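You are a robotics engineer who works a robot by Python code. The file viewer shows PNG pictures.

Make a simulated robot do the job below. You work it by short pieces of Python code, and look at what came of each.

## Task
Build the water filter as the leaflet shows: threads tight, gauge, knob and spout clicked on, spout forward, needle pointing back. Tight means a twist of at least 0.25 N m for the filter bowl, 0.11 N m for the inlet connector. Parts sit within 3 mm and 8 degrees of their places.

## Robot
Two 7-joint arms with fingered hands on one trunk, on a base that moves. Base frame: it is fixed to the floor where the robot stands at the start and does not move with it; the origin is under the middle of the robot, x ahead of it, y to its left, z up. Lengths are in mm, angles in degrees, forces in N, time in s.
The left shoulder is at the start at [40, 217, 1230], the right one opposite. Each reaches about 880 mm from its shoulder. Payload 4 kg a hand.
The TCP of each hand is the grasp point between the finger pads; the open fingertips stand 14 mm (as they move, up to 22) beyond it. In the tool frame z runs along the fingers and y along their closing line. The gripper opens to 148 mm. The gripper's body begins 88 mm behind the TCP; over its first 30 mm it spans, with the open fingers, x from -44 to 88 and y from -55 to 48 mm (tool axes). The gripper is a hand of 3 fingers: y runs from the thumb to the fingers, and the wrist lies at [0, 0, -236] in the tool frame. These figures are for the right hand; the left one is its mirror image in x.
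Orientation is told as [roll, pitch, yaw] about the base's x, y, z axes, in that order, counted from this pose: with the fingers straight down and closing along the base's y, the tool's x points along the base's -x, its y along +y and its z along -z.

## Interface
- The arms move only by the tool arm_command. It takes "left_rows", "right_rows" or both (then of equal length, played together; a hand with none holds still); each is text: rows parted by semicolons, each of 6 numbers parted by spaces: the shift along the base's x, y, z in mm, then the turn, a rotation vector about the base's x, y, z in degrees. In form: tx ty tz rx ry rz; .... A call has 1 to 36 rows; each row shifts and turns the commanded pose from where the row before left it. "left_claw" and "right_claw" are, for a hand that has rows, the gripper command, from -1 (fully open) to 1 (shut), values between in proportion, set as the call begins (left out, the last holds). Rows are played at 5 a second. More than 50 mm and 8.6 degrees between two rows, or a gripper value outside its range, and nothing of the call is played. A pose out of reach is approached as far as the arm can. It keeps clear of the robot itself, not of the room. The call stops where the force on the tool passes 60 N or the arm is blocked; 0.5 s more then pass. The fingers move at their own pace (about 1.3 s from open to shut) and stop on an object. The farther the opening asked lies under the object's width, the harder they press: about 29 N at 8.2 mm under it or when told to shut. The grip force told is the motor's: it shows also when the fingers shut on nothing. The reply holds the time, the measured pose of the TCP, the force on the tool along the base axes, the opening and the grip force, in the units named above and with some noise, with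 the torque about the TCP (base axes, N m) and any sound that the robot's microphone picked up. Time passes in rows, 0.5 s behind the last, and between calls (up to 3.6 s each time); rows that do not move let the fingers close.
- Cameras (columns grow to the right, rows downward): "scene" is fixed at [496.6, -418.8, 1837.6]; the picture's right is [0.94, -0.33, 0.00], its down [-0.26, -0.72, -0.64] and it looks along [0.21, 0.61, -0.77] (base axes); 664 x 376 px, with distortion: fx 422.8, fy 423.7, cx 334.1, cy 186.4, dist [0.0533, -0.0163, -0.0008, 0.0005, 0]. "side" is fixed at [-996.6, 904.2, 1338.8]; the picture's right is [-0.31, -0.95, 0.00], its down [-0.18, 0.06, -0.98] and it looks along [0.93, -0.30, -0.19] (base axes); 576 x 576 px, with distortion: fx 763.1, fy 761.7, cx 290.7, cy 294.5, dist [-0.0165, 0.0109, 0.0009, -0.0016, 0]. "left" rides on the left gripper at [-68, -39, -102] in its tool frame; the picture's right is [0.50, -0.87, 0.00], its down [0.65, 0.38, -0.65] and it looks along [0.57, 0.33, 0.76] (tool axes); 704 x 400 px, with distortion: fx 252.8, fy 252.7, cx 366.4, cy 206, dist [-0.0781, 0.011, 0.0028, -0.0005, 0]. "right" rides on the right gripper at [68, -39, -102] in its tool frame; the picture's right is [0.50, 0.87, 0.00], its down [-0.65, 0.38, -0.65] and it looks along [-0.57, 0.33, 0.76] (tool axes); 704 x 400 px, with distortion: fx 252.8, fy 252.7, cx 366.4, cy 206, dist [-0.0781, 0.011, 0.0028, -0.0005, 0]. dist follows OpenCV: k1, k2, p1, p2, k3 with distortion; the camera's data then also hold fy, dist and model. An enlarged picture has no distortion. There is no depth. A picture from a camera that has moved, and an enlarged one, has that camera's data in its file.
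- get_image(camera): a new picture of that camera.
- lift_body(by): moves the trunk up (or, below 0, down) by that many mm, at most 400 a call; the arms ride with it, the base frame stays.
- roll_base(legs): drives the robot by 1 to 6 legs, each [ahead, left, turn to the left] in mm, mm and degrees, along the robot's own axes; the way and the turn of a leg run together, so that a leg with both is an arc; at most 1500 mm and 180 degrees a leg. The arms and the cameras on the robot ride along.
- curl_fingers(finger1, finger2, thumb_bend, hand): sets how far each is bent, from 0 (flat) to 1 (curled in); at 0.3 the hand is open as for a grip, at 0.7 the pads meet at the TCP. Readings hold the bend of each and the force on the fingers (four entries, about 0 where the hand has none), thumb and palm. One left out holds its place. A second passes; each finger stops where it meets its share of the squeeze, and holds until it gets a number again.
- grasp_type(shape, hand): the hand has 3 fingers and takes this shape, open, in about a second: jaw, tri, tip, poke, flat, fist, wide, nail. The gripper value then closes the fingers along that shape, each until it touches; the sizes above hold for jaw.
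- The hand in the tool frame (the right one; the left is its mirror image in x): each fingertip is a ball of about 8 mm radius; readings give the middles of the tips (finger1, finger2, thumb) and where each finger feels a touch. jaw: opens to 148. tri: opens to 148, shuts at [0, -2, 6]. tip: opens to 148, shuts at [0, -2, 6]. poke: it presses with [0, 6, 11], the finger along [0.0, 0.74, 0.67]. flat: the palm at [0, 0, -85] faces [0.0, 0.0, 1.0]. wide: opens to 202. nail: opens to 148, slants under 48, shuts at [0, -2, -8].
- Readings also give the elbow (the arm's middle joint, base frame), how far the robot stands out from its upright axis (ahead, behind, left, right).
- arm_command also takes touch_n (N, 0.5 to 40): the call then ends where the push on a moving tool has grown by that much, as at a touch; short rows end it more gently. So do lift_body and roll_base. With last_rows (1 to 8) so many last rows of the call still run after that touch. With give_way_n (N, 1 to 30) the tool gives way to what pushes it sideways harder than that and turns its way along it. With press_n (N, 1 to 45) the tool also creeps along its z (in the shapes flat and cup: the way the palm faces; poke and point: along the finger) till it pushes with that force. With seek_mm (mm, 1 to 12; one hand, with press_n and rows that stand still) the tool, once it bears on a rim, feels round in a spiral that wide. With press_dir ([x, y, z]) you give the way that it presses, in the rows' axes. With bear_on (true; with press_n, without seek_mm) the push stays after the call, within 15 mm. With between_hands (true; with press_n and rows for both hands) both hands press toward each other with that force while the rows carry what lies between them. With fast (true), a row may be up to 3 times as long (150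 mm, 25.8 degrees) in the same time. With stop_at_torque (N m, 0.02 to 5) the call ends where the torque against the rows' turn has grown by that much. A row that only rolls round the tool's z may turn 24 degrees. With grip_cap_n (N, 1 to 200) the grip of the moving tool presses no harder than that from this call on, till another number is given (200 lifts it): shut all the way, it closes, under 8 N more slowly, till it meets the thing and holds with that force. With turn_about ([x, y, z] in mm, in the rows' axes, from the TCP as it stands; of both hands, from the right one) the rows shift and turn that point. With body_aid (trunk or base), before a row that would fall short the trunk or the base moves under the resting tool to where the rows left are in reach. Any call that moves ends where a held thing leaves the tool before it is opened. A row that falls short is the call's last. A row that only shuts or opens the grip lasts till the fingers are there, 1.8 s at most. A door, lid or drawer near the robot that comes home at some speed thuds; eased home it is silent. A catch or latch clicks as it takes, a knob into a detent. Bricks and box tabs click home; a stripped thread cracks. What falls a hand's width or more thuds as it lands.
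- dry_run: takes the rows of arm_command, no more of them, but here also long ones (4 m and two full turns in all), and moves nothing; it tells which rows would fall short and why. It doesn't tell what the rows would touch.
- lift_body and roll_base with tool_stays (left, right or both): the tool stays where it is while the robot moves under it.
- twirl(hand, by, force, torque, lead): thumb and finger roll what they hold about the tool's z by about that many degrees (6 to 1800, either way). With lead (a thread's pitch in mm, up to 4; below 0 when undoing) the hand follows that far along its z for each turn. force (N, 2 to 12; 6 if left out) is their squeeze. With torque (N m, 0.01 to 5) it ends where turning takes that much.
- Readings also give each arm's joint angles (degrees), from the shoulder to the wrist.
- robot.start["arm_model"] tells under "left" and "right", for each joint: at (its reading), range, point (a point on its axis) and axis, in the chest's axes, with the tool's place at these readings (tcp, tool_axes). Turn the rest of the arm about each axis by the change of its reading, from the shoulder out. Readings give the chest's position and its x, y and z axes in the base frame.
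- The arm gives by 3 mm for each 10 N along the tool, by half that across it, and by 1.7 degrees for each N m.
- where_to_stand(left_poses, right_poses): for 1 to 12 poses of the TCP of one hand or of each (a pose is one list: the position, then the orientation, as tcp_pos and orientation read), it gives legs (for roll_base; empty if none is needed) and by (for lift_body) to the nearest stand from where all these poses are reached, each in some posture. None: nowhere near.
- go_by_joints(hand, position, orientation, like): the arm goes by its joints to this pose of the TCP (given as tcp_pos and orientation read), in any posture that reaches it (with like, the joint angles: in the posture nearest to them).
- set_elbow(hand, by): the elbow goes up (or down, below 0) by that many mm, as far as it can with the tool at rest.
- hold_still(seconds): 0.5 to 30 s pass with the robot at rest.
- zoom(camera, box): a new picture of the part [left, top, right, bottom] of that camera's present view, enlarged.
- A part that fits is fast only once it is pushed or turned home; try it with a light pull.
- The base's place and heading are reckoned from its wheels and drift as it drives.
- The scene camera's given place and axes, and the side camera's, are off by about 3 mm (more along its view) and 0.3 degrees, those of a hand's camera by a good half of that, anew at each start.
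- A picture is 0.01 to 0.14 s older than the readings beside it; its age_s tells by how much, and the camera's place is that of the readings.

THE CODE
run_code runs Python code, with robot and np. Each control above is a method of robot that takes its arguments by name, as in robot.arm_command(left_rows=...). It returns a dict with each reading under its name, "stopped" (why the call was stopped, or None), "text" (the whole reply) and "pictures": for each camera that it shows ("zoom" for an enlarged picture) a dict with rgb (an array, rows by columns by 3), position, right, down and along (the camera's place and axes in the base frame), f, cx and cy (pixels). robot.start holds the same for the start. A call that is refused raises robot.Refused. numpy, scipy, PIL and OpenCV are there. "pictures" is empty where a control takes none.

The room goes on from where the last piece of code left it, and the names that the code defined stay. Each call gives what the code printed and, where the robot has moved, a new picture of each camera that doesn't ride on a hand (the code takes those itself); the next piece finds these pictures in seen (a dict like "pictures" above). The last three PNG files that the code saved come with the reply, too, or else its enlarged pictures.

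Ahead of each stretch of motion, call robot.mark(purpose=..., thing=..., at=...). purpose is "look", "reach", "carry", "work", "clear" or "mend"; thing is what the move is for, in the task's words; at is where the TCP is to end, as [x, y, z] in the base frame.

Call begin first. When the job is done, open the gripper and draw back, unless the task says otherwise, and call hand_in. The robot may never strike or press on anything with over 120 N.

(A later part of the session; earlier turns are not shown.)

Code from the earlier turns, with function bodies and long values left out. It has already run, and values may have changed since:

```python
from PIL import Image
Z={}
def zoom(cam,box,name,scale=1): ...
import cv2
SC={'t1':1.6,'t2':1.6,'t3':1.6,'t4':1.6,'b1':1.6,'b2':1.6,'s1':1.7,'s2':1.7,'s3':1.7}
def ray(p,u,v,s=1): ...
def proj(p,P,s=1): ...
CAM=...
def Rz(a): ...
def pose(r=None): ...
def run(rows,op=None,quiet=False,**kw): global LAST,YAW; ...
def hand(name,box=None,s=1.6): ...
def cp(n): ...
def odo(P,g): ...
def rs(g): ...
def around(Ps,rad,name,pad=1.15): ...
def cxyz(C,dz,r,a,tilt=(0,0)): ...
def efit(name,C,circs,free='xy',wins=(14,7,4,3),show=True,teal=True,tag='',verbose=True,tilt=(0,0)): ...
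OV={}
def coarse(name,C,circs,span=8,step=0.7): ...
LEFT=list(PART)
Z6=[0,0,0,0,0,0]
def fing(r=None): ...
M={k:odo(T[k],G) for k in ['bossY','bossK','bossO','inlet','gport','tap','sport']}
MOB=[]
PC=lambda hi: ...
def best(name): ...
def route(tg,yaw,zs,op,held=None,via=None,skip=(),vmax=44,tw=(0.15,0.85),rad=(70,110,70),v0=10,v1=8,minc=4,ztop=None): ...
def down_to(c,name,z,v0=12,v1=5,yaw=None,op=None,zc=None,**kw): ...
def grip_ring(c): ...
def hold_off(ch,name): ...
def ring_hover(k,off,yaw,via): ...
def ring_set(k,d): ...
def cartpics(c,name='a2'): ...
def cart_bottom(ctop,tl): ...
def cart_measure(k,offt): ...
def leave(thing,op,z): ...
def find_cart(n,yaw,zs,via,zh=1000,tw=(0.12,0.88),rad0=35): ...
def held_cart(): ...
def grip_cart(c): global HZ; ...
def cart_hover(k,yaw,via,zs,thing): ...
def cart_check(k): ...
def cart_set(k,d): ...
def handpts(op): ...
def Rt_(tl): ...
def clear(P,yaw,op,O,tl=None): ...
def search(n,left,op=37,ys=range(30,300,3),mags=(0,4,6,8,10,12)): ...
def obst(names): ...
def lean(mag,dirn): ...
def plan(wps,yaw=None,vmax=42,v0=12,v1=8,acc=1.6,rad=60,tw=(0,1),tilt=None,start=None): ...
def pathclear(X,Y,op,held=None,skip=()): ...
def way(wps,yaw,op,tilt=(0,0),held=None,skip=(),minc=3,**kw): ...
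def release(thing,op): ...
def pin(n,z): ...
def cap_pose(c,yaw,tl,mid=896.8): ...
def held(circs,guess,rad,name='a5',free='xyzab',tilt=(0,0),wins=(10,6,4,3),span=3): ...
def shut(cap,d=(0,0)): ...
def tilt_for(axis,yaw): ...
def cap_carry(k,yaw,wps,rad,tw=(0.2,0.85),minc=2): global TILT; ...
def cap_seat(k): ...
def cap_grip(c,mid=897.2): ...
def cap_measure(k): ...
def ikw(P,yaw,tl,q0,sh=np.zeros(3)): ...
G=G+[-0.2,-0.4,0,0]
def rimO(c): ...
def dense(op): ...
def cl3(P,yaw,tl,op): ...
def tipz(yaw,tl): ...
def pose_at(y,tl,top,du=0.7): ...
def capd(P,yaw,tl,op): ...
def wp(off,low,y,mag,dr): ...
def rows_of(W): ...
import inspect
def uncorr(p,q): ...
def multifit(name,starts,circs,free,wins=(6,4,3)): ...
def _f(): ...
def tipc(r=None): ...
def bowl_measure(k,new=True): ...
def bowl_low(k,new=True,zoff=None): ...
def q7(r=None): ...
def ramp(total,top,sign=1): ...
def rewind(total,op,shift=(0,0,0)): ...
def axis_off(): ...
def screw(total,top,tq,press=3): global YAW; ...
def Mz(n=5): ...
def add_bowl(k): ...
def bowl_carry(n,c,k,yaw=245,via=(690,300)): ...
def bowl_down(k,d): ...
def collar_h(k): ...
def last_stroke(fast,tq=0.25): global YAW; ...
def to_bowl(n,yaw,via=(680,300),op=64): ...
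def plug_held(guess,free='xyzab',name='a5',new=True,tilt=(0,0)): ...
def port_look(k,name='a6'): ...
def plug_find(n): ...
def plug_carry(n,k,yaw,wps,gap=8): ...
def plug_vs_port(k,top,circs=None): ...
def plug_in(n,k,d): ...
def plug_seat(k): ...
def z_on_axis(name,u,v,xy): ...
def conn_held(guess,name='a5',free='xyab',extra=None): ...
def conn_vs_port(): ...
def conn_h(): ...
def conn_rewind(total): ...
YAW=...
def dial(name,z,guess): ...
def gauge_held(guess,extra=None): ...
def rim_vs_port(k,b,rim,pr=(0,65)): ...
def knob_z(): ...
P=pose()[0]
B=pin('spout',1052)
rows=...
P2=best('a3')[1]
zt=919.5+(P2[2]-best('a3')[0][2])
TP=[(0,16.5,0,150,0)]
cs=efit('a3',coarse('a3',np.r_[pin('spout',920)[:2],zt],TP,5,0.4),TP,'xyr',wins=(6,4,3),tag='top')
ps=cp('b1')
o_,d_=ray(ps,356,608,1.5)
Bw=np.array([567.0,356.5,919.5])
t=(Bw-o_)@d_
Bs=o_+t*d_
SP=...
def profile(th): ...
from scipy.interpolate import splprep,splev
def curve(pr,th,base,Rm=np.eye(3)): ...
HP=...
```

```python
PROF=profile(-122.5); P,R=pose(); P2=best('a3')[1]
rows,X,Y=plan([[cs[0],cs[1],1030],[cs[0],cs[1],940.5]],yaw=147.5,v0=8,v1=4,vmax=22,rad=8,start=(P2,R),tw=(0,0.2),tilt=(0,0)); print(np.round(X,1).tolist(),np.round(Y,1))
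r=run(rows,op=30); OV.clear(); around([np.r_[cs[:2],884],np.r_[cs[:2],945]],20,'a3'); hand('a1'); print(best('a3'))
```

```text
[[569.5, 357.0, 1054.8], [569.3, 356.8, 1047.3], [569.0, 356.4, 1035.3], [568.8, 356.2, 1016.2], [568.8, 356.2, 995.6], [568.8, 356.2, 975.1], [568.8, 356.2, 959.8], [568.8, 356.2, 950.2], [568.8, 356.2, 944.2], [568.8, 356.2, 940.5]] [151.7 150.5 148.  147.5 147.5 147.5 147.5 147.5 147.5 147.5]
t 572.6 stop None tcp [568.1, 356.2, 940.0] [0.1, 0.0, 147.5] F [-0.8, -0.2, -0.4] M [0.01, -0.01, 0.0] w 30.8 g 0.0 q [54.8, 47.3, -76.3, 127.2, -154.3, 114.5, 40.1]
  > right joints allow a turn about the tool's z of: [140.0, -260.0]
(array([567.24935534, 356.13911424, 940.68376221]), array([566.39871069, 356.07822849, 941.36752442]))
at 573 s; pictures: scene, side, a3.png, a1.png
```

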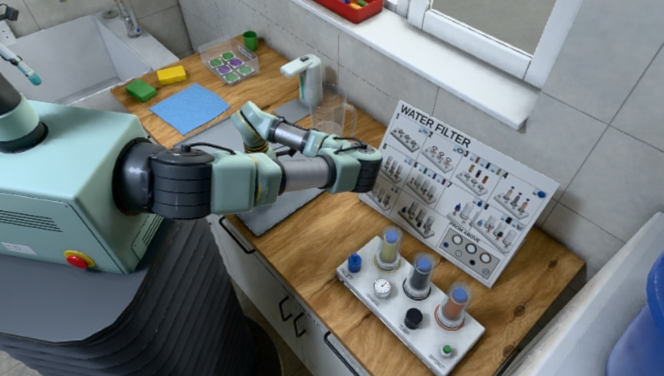

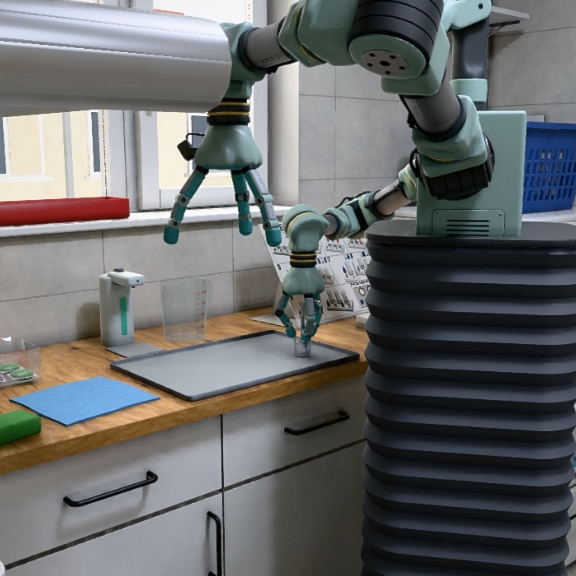

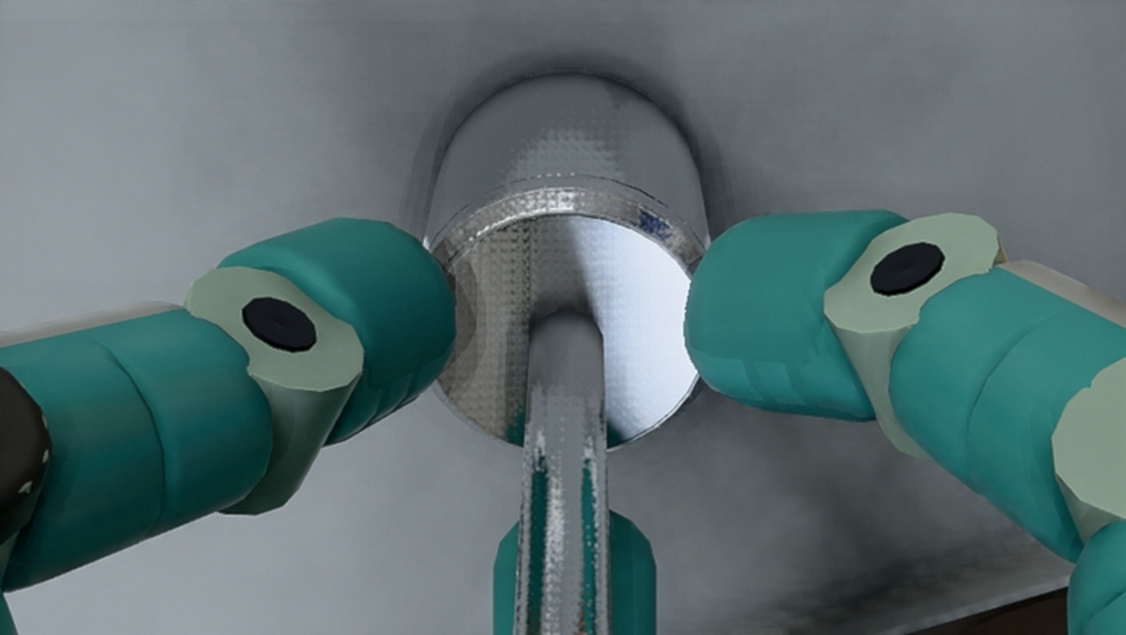

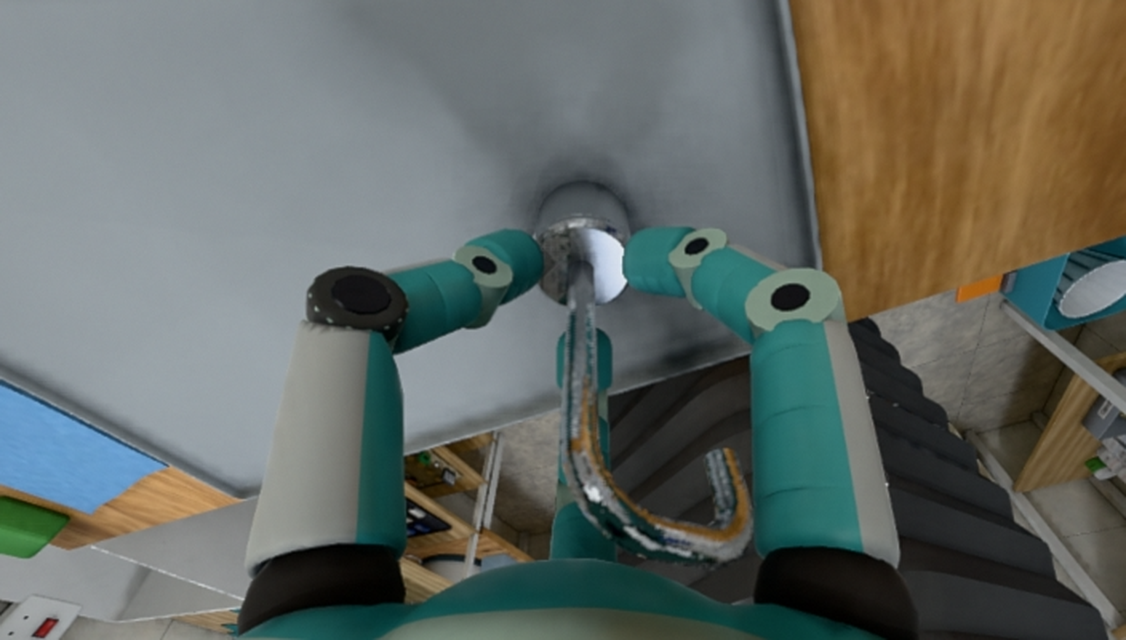

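```python
OV.clear(); P,R=pose(); P2=best('a3')[1]; zt=919.7+(P2[2]-P[2])/2
TP=[(0,16.6,0,55,0),(0,16.6,115,155,0)]; c1=efit('a3',coarse('a3',np.r_[P2[:2],zt],TP,3,0.3),TP,'xyr',wins=(6,4,3),tag='top'); print(R.inv().apply(c1-P2))
efit('a3',c1,[(-35.8,18.8,0,50,-1)],'r',wins=(10,5,3),tag='bottom'); Image.open('a3.png').save('a4.png')
hand('a2',[340,220,490,370])
def show_curve(name,cv,col=(255,0,255)):
    p=cp(name); sc=SC[name]; I=cv2.resize(np.asarray(p['rgb']).astype('uint8'),None,fx=sc,fy=sc,interpolation=cv2.INTER_CUBIC)
    for c_,k in zip(cv,[(255,0,255),(255,255,0),(0,255,0)]):
        for q in proj(p,c_[::5],sc): cv2.circle(I,(int(round(q[0])),int(round(q[1]))),2,k,-1)
    Image.fromarray(I).save(name+'.png')
show_curve('a2',[curve(PROF,th,c1) for th in (-122.5,-130.5,-114.5)])
```

```text
a3 top C [567.73 356.53 920.38] d [0.13 0.15 0.  ] tilt [0 0] r [16.64 17.37] n 30/41 med 0.54
[ -0.87841073  -1.13203686 -20.98181839]
a3 bottom C [567.73 356.53 920.38] d [0. 0. 0.] tilt [0 0] r [18.34] n 19/21 med 0.26
at 573 s; pictures: a3.png, a4.png, a2.png
```

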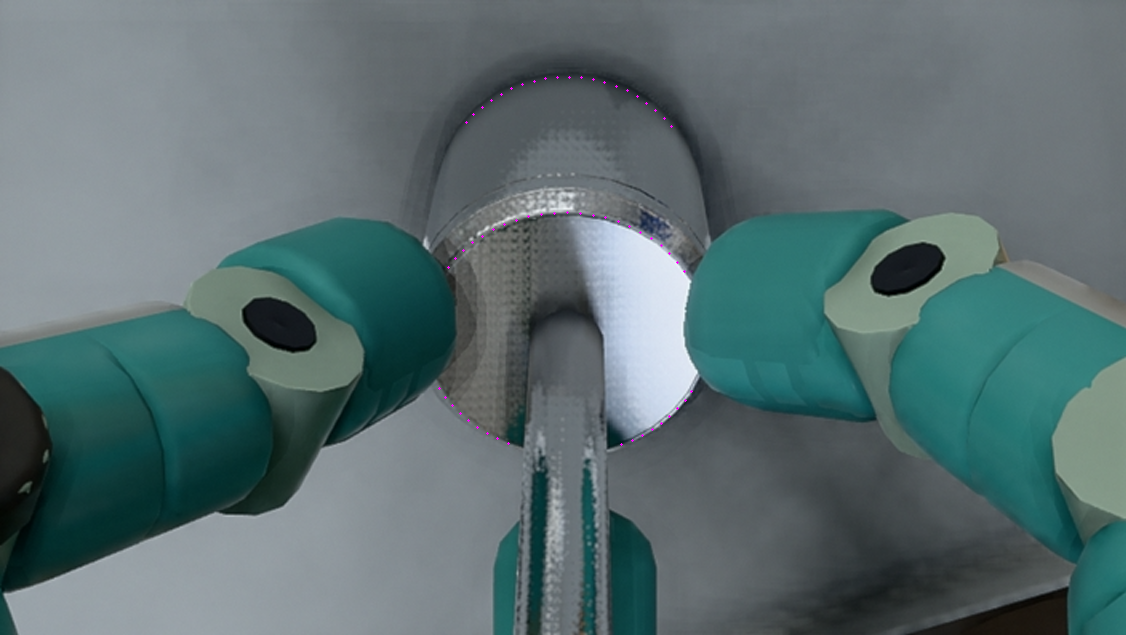

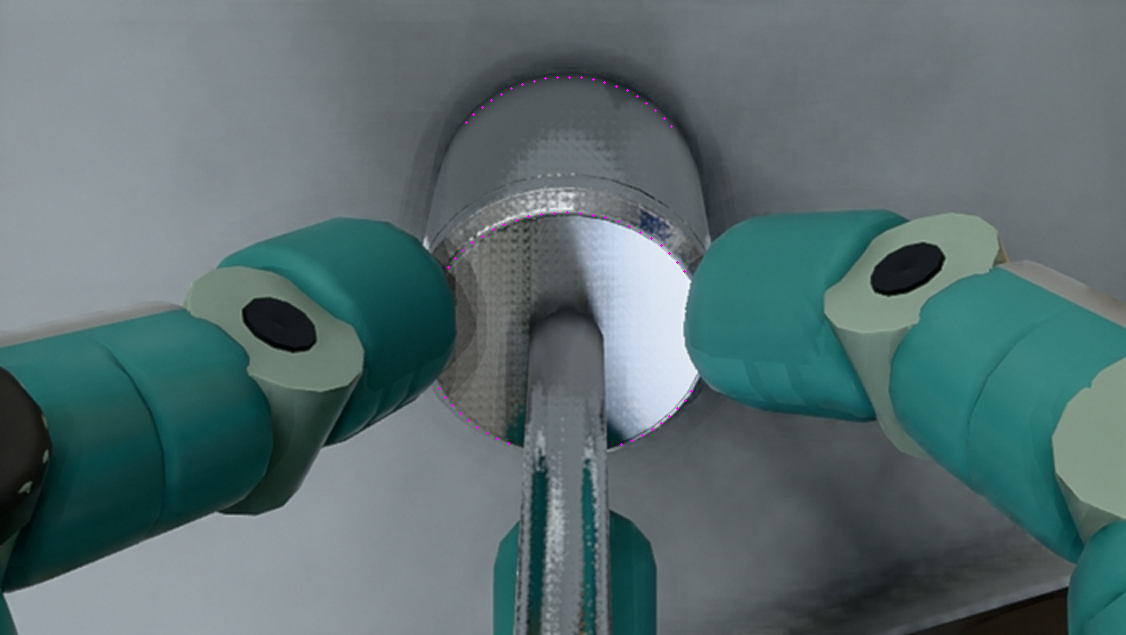

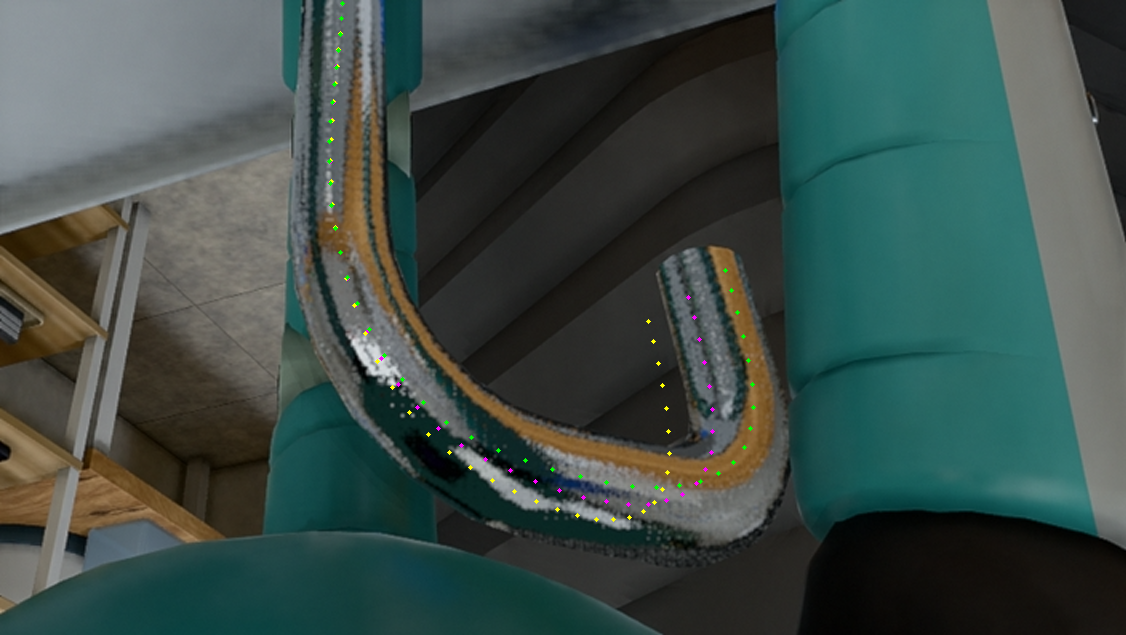

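```python
r=run([Z6,Z6],op=0,grip_cap_n=7.5); fing(); print(tipc())
P,R=pose(); OV.clear(); around([np.r_[cs[:2],884],np.r_[cs[:2],945]],20,'a3'); hand('a2',[340,220,490,370]); P2=best('a3')[1]
SPB=[(0,17.0,0,40,0),(-35.8,18.7,0,45,-1)]
c1=efit('a3',coarse('a3',P2+R.apply([-0.5,-0.9,-21]),SPB,3,0.3),SPB,'xyab',wins=(6,4,3),tag='base'); print(R.inv().apply(c1-P2))
show_curve('a2',[curve(PROF,th,c1+best('a2')[1]-P2,Rt_(efit.tilt)) for th in (-120.5,-128.5,-112.5)])
```

```text
t 574.3 stop None tcp [568.2, 356.2, 939.9] [0.1, 0.0, 147.5] F [0.6, 0.0, -0.6] M [0.02, 0.0, 0.0] w 4.4 g 4.5 q [54.8, 47.3, -76.3, 127.2, -154.3, 114.5, 40.1]
  > right_mean force: [0.36, 0.23, 0.14]
  > right_touch: [[5.1, 3.5, 6.5], [-3.0, 2.5, 5.6], [0.3, -3.5, 6.0]]
  > right joints allow a turn about the tool's z of: [140.0, -260.0]
   tips [[10.0, 6.4, 5.9], [-8.9, 4.6, 5.4], [0.0, -8.7, 6.0]] ff [5.2, 4.5, 0.1, 0.0, 5.4, 0.0]
(array([-0.92640525,  1.54774487]), np.float64(10.289533592381243))
a3 base C [566.22 355.27 920.27] d [0.04 0.23 0.  ] tilt [ 1.5 -0.9] r [17.  18.7] n 30/36 med 0.30
[ -0.20494486   0.79538457 -21.00295901]
at 574 s; pictures: scene, side, a3.png, a2.png
```

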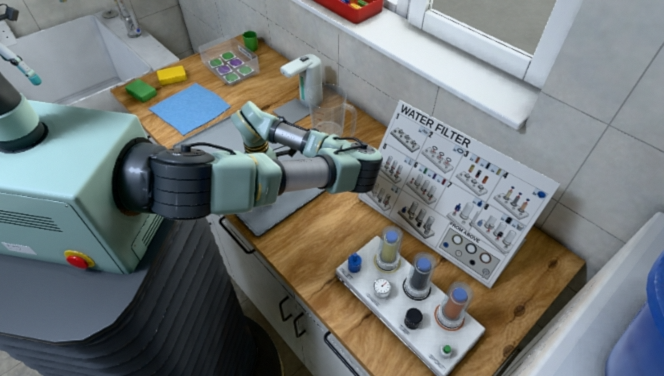

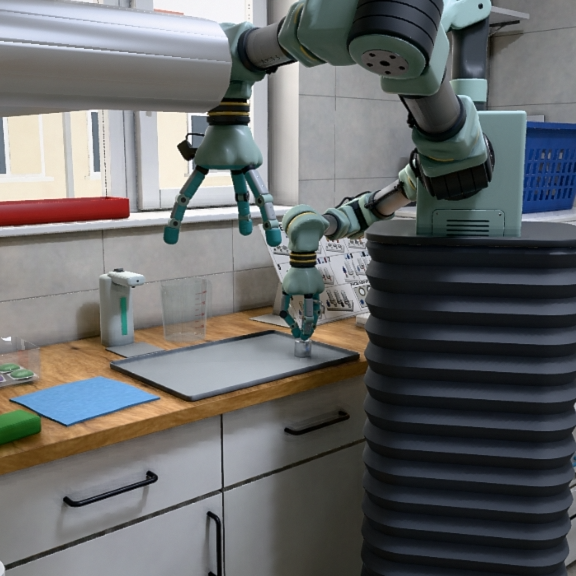

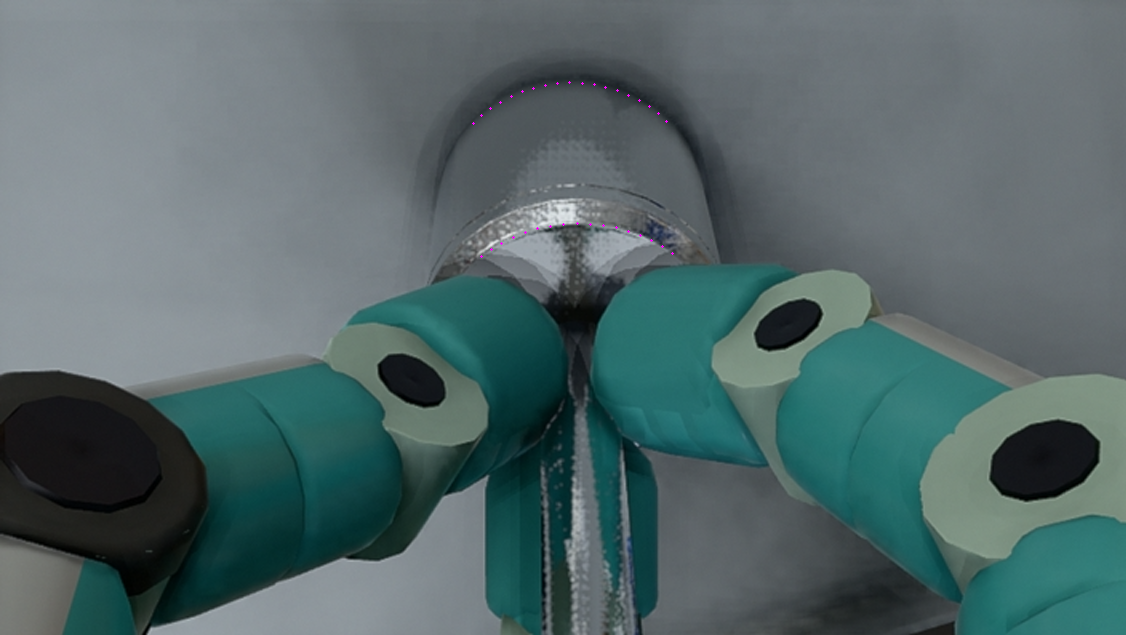

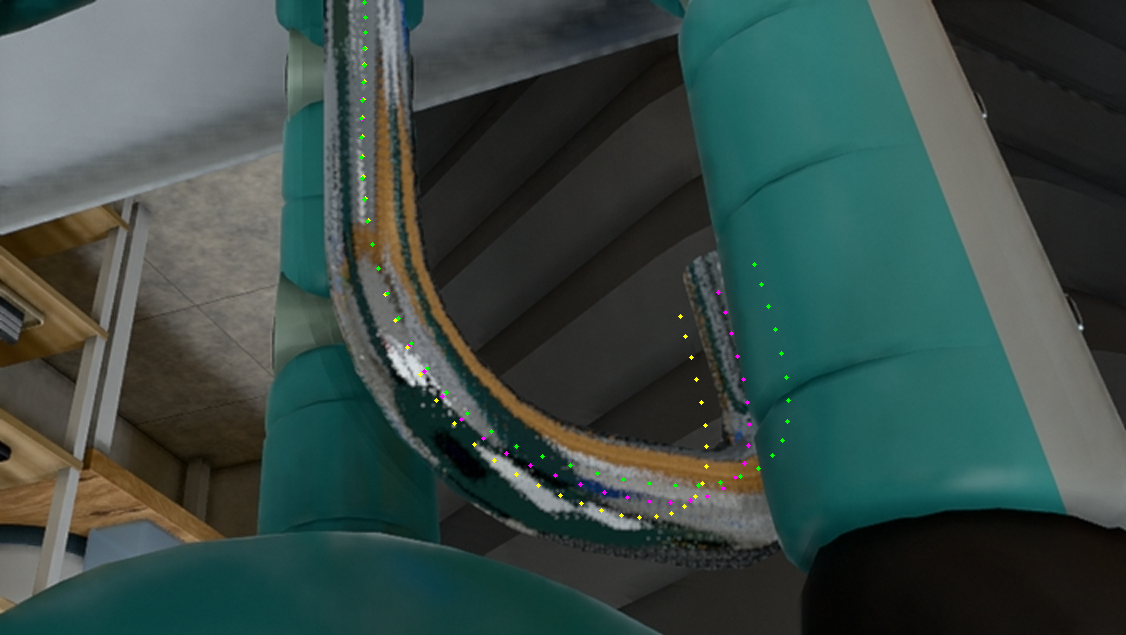

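```python
held.off=R.inv().apply(c1-P2); held.axis=R.inv().apply(Rt_(efit.tilt)[:,2]); held.bot=held.off-35.8*held.axis; print(held.bot)
P=pose()[0]; yw=110.6; o=Rz(yw)@np.r_[(held.bot[:2]+held.off[:2])/2,held.bot[2]]; M['sport'][:2]=[822.8,-200.3]; E=np.r_[M['sport'][:2]-o[:2],930.3+8-o[2]]
rows=way([[P[0],P[1],1020],[640,300,1065],[705,170,1078],[728,10,1080],[E[0]-8,E[1]+4,1080],E],yw,6,held=(19.5,57),skip=('spout','spouttube','plugG'),rad=40,v0=6,v1=6,tw=(0.15,0.7),minc=5)
if rows is not None:
    robot.mark(purpose='carry',thing='spout',at=[float(E[0]),float(E[1]),969.0])
    r=run(rows,op=0,grip_cap_n=16); LEFT.remove('spout'); fing(); print(tipc())
    P,R=pose(); OV.clear(); around([P,np.r_[M['sport'][:2],912]],20,'a5'); hand('a2',[340,220,490,370]); P2=best('a5')[1]
    c1=efit('a5',coarse('a5',P2+R.apply(held.off),SPB,3,0.3),SPB,'xyab',wins=(8,5,3),tag='base'); tl=np.array(efit.tilt); b=cxyz(c1,-35.8,0,np.zeros(1),tl)[0]; print(R.inv().apply(c1-P2),R.inv().apply(b-P2))
    show_curve('a2',[curve(PROF,th,c1+best('a2')[1]-P2,Rt_(tl)) for th in (-157.4,-165.4,-149.4)])
    d=rim_vs_port('sport',b,18.7,pr=(0,60))
```

```text
[ -0.1835971   -0.37380612 -56.78385527]
clear: hand (17.8, 'bowlO', 23) held (7.1, 'sport', 23) rows 24
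t 580.4 stop None tcp [823.7, -201.3, 994.8] [0.1, 0.0, 110.6] F [0.1, 0.7, -0.2] M [0.03, -0.02, 0.01] w 4.8 g 15.9 q [73.1, 127.4, -108.1, 91.5, -97.9, 68.8, -20.8]
  > right_touch: [[4.6, 2.8, 6.3], [-2.7, 2.2, 4.3], [-0.3, -4.1, 4.4]]
  > right joints allow a turn about the tool's z of: [220.0, -150.0]
   tips [[9.3, 6.1, 5.7], [-7.8, 3.9, 4.5], [0.3, -9.1, 5.0]] ff [15.7, 13.3, 0.1, 0.0, 15.1, 0.0]
(array([-1.32125604,  0.55978261]), np.float64(9.713617448908138))
a5 base C [ 823.72 -200.68  975.07] d [0.72 0.79 0.  ] tilt [-0.2 -0. ] r [17.  18.7] n 18/36 med 0.22
[  0.45279359  -0.53967062 -21.00062889] [  0.33792191  -0.56499633 -56.80043564]
a6 rim C [ 823.6  -200.81  939.27] d [-0.12 -0.    0.  ] tilt [0 0] r [18.7] n 15/15 med 0.21
a6 sport C [ 822.38 -201.54  930.93] d [ 0.15 -0.13  0.  ] tilt [0 0] r [11.52] n 19/25 med 0.31
port - bottom [-1.22 -0.73 -8.33]
at 580 s; pictures: scene, side, a5.png, a2.png, a6.png
```

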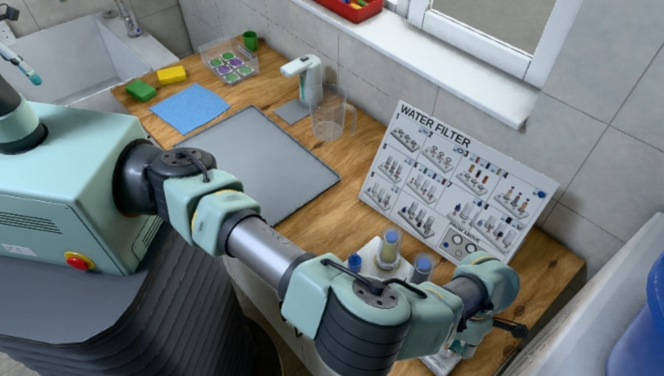

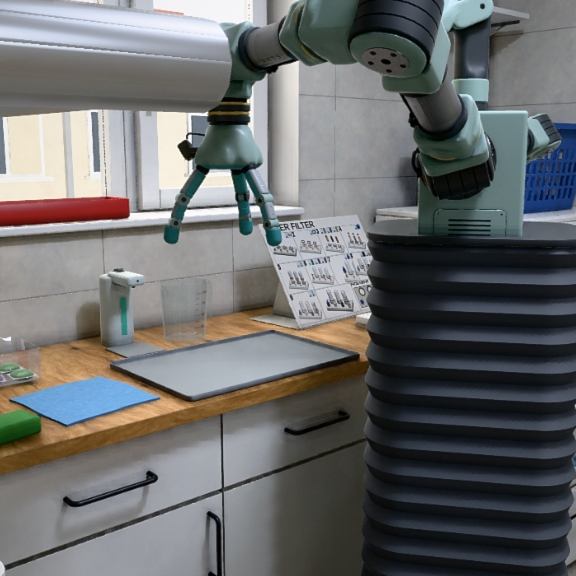

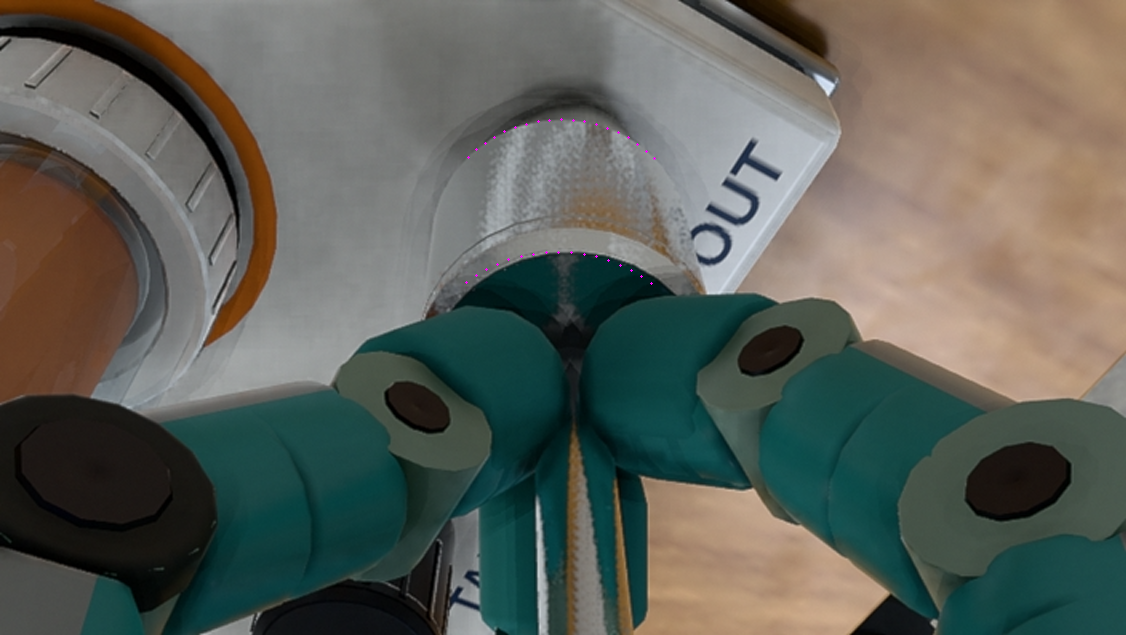

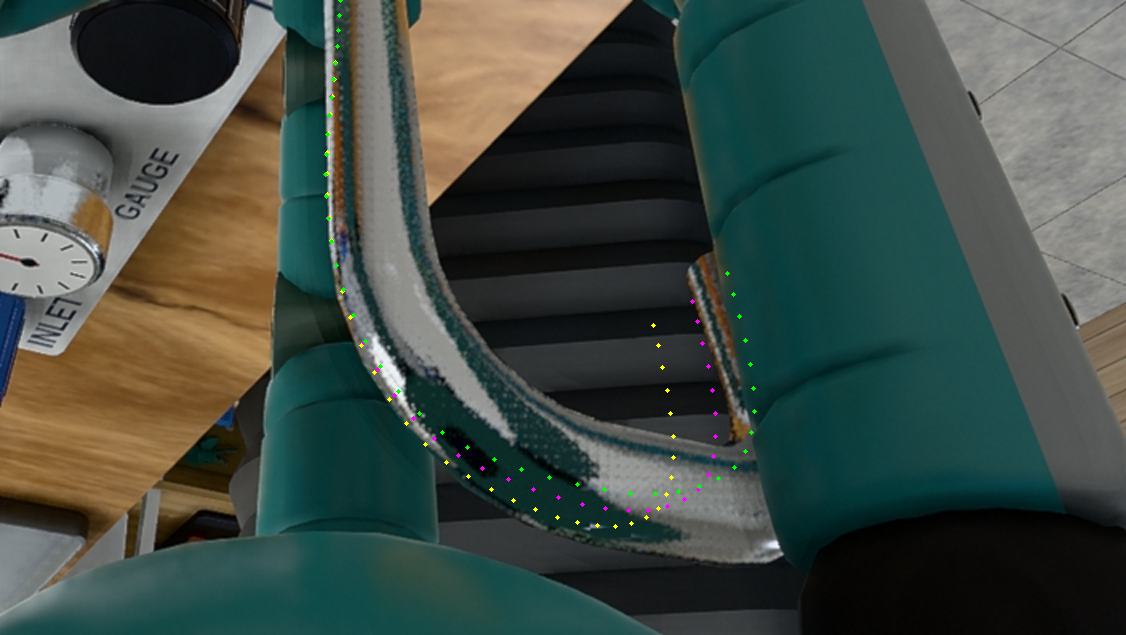

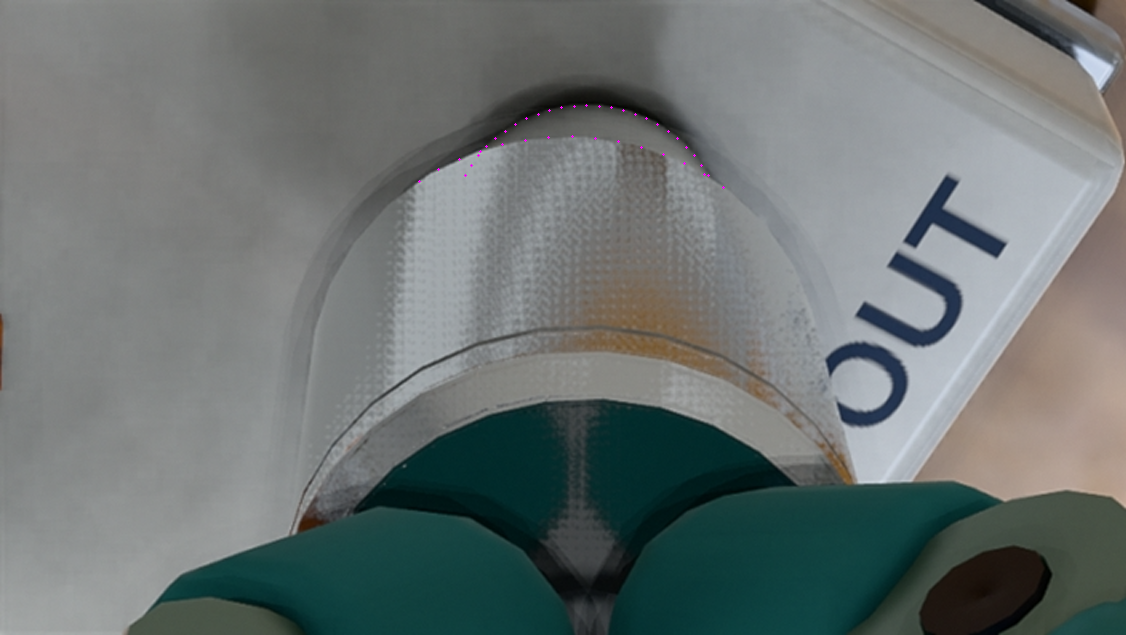

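```python
OV.clear(); c1=efit('a5',P2+R.apply(held.off),SPB,'xyab',wins=(10,8,5,3),tag='base',teal=False,tilt=(1,-1)); tl=np.array(efit.tilt); b2=cxyz(c1,-35.8,0,np.zeros(1),tl)[0]; print(R.inv().apply(c1-P2),R.inv().apply(b2-P2),b2-b)
# lateral lean from the tube's upright part
p=cp('a2'); cd=Rz(YAW)@np.array([np.cos(np.radians(210)),np.sin(np.radians(210)),0]); lat=np.array([-cd[1],cd[0],0])
for u,v in ((368,10),(374,120),(381,200)):
    o,dd=ray(p,u,v,SC['a2']); X=o+dd*((b+best('a2')[1]-P2-o)@cd)/(dd@cd)-(b+best('a2')[1]-P2); print('height %.1f lateral %.2f lean %.2f'%(X[2],X@lat,np.degrees(X@lat/X[2])))
ax=Rt_(tl)[:,2]; print('fit lean lateral %.2f toward camera %.2f'%(np.degrees(ax@lat),np.degrees(ax@cd)),lat,cd)
show_curve('a2',[curve(PROF,th,c1+best('a2')[1]-P2,Rt_(tl)) for th in (-157.4,-165.4,-149.4)])
```

```text
a5 base C [ 822.93 -201.62  975.07] d [0.22 0.15 0.  ] tilt [ 1.5 -1.5] r [17.  18.7] n 34/36 med 0.23
[ -0.13780932   0.53495069 -21.00250446] [  0.41340919  -0.72460791 -56.77609347] [0.12288591 0.12683345 0.02406356]
height 77.6 lateral -3.03 lean -2.24
height 93.1 lateral -3.45 lean -2.12
height 102.5 lateral -3.94 lean -2.20
fit lean lateral -2.10 toward camera -0.19 [0.63473051 0.77273357 0.        ] [ 0.77273357 -0.63473051  0.        ]
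at 580 s; pictures: a5.png, a2.png
```

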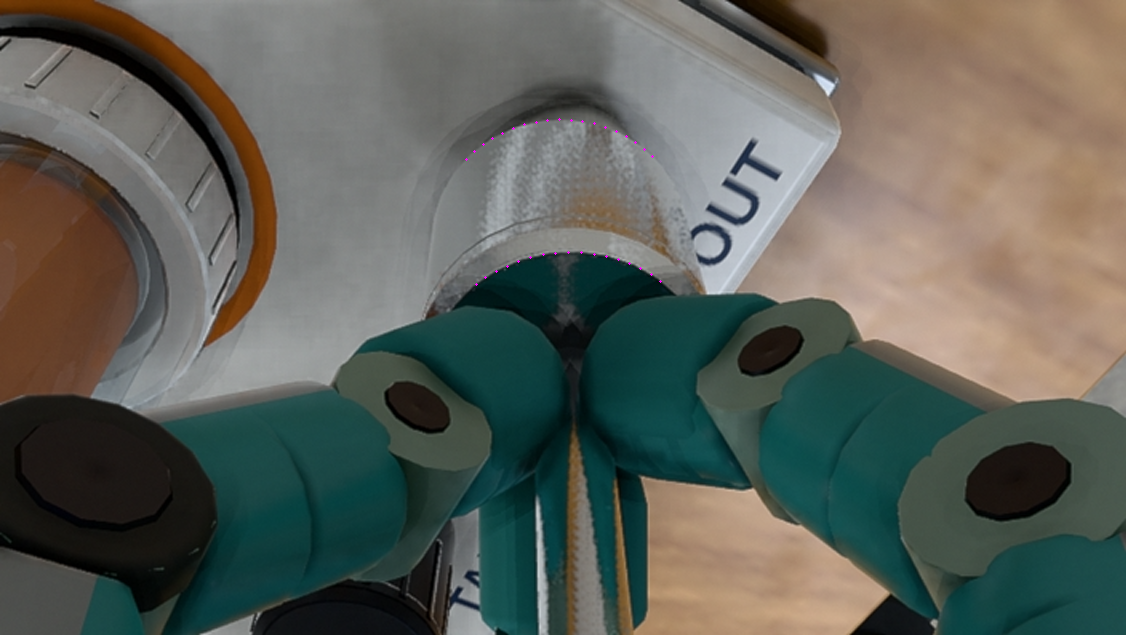

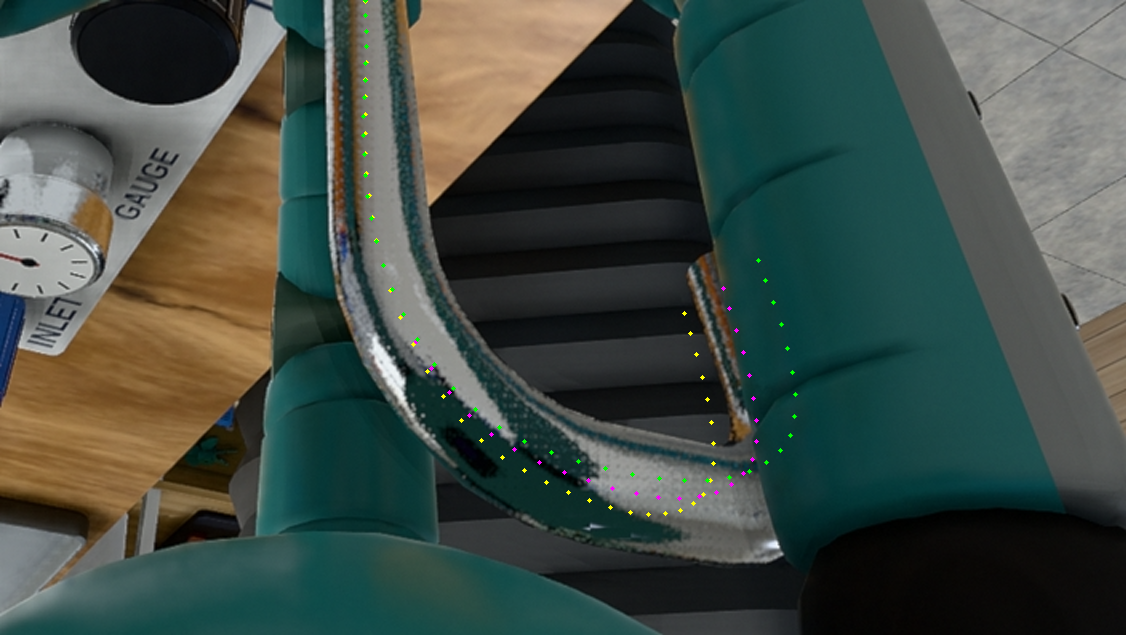

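```python
e=np.array([0.27,0.76]); z0=pose()[0][2]
rows=[[e[0]*.55,e[1]*.55,-1.5,-0.85,0.85,-0.5],[e[0]*.45,e[1]*.45,-2,-0.65,0.65,-0.4],[0,0,-2.5,0,0,0],[0,0,-2.5,0,0,0]]+[[0,0,-3,0,0,0]]*4+[[0,0,-2,0,0,0]]*3+[[0,0,-1.2,0,0,0]]*4
r=run(rows,touch_n=8); fing(); print('went',z0-pose()[0][2])
def spout_z():
    P,R=pose(); OV.clear(); around([P,P-[0,0,60]],20,'a5'); hand('a2',[340,220,490,370]); P2=best('a5')[1]
    c1=efit('a5',coarse('a5',P2+R.apply([-0.1,0.5,-21]),SPB,2,0.3),SPB,'xyab',wins=(10,8,5,3),tag='base',teal=False); print('in hand',R.inv().apply(c1-P2).round(2),'TCP',P,P2.round(1))
    show_curve('a2',[curve(PROF,th,c1+best('a2')[1]-P2,Rt_(efit.tilt)) for th in (-157.4,-165.4,-149.4)]); return c1
c1=spout_z()
```

```text
t 584.0 stop None tcp [822.5, -200.1, 966.3] [2.0, 0.9, 109.8] F [-0.7, -1.2, 6.0] M [-0.03, 0.0, 0.01] w 4.8 g 16.2 q [74.6, 123.9, -113.3, 89.3, -98.1, 66.1, -17.8]
  > right_touch: [[5.2, 3.2, 5.1], [-3.1, 1.9, 4.7], [-0.6, -3.6, 5.3]]
  > right joints allow a turn about the tool's z of: [220.0, -150.0]
  > heard: snap
   tips [[9.4, 5.4, 6.5], [-7.8, 3.9, 4.5], [-0.2, -8.1, 4.7]] ff [17.8, 14.3, 0.0, 0.0, 16.0, 0.0]
went 28.5
a5 base C [ 820.81 -200.22  946.79] d [0.22 0.17 0.  ] tilt [-0.9 -1. ] r [17.  18.7] n 36/36 med 0.19
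in hand [  0.25   0.67 -21.  ] TCP [ 822.5 -200.1  966.3] [ 822.1 -199.7  967.8]
at 584 s; pictures: scene, side, a5.png, a2.png
```

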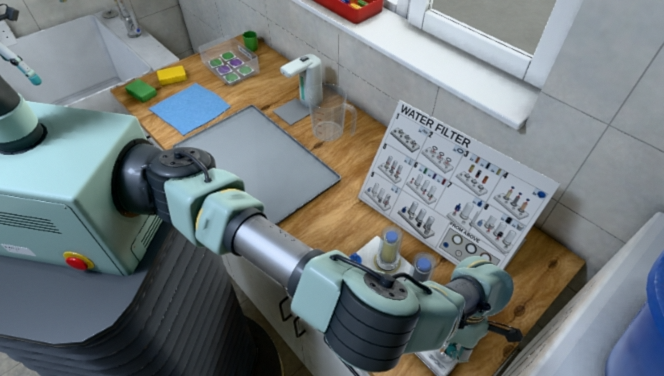

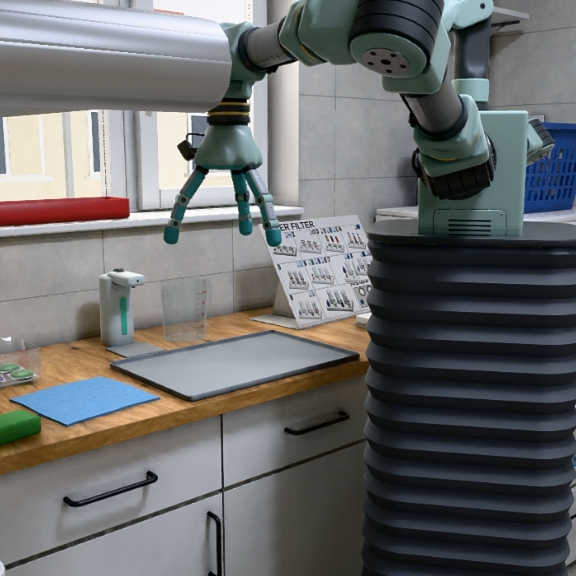

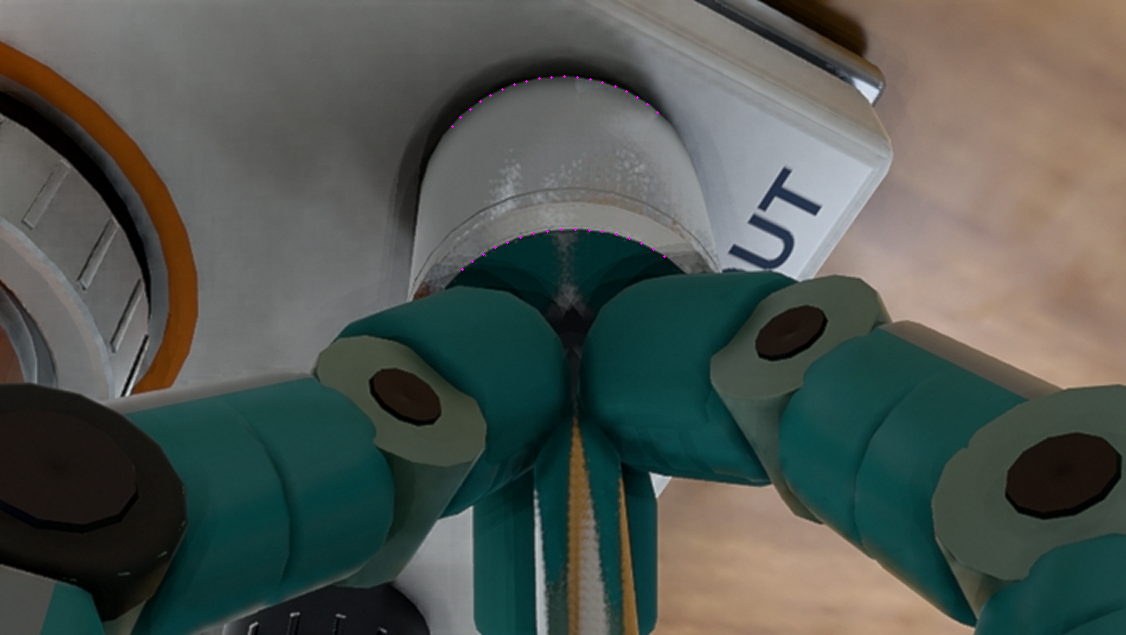

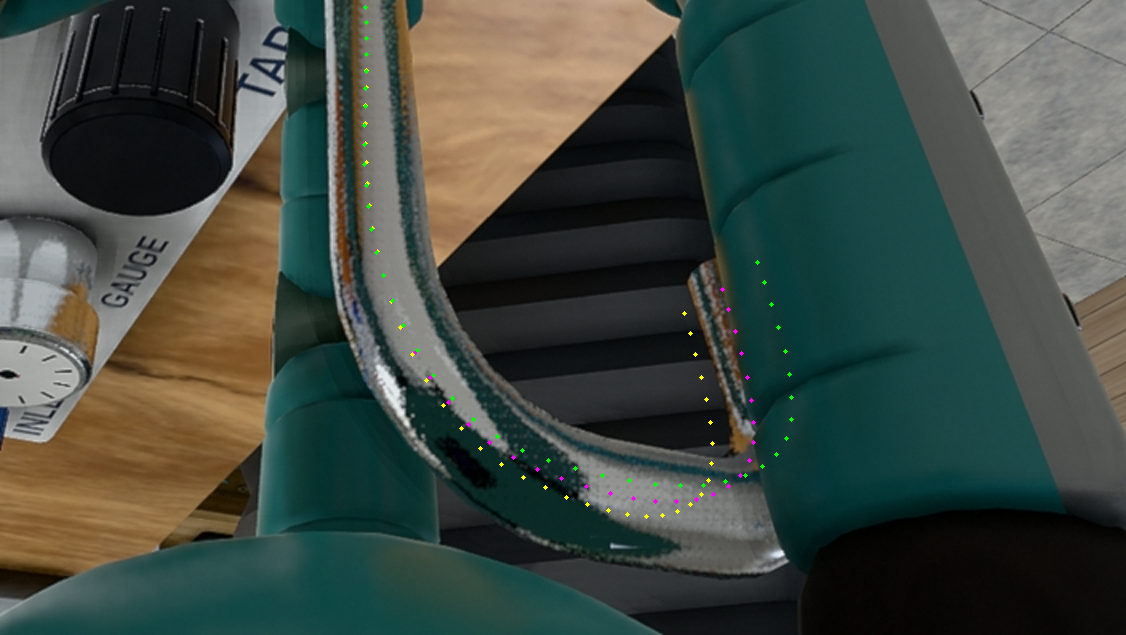

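```python
P=pose()[0]; robot.mark(purpose='work',thing='spout',at=[float(P[0]),float(P[1]),float(P[2]+1)])
r=run([[0,0,a,0,0,0] for a in (1.8,1.4,1,0.8)]+[Z6,Z6],touch_n=12); fing(); c2=spout_z()
```

```text
t 585.9 stop None tcp [823.0, -199.9, 967.3] [2.1, 0.7, 109.9] F [-2.7, 0.7, -4.1] M [-0.01, 0.0, 0.01] w 4.5 g 16.1 q [74.3, 124.1, -113.0, 89.5, -98.0, 66.3, -17.9]
  > right_mean force: [-2.45, 0.82, -3.93]
  > right_touch: [[5.9, 2.8, 6.1], [-4.5, 1.7, 4.7], [0.4, -3.4, 6.5]]
  > right joints allow a turn about the tool's z of: [220.0, -150.0]
   tips [[9.4, 5.4, 6.5], [-7.8, 3.9, 4.5], [-0.2, -8.1, 4.7]] ff [15.9, 14.0, 0.0, 0.0, 14.4, 0.0]
a5 base C [ 821.13 -200.6   946.7 ] d [0.07 0.17 0.  ] tilt [-0.8 -0.8] r [17.  18.7] n 36/36 med 0.12
in hand [ -0.08   0.63 -21.  ] TCP [ 823.  -199.9  967.3] [ 822.3 -199.8  967.7]
at 586 s; pictures: scene, side, a5.png, a2.png
```

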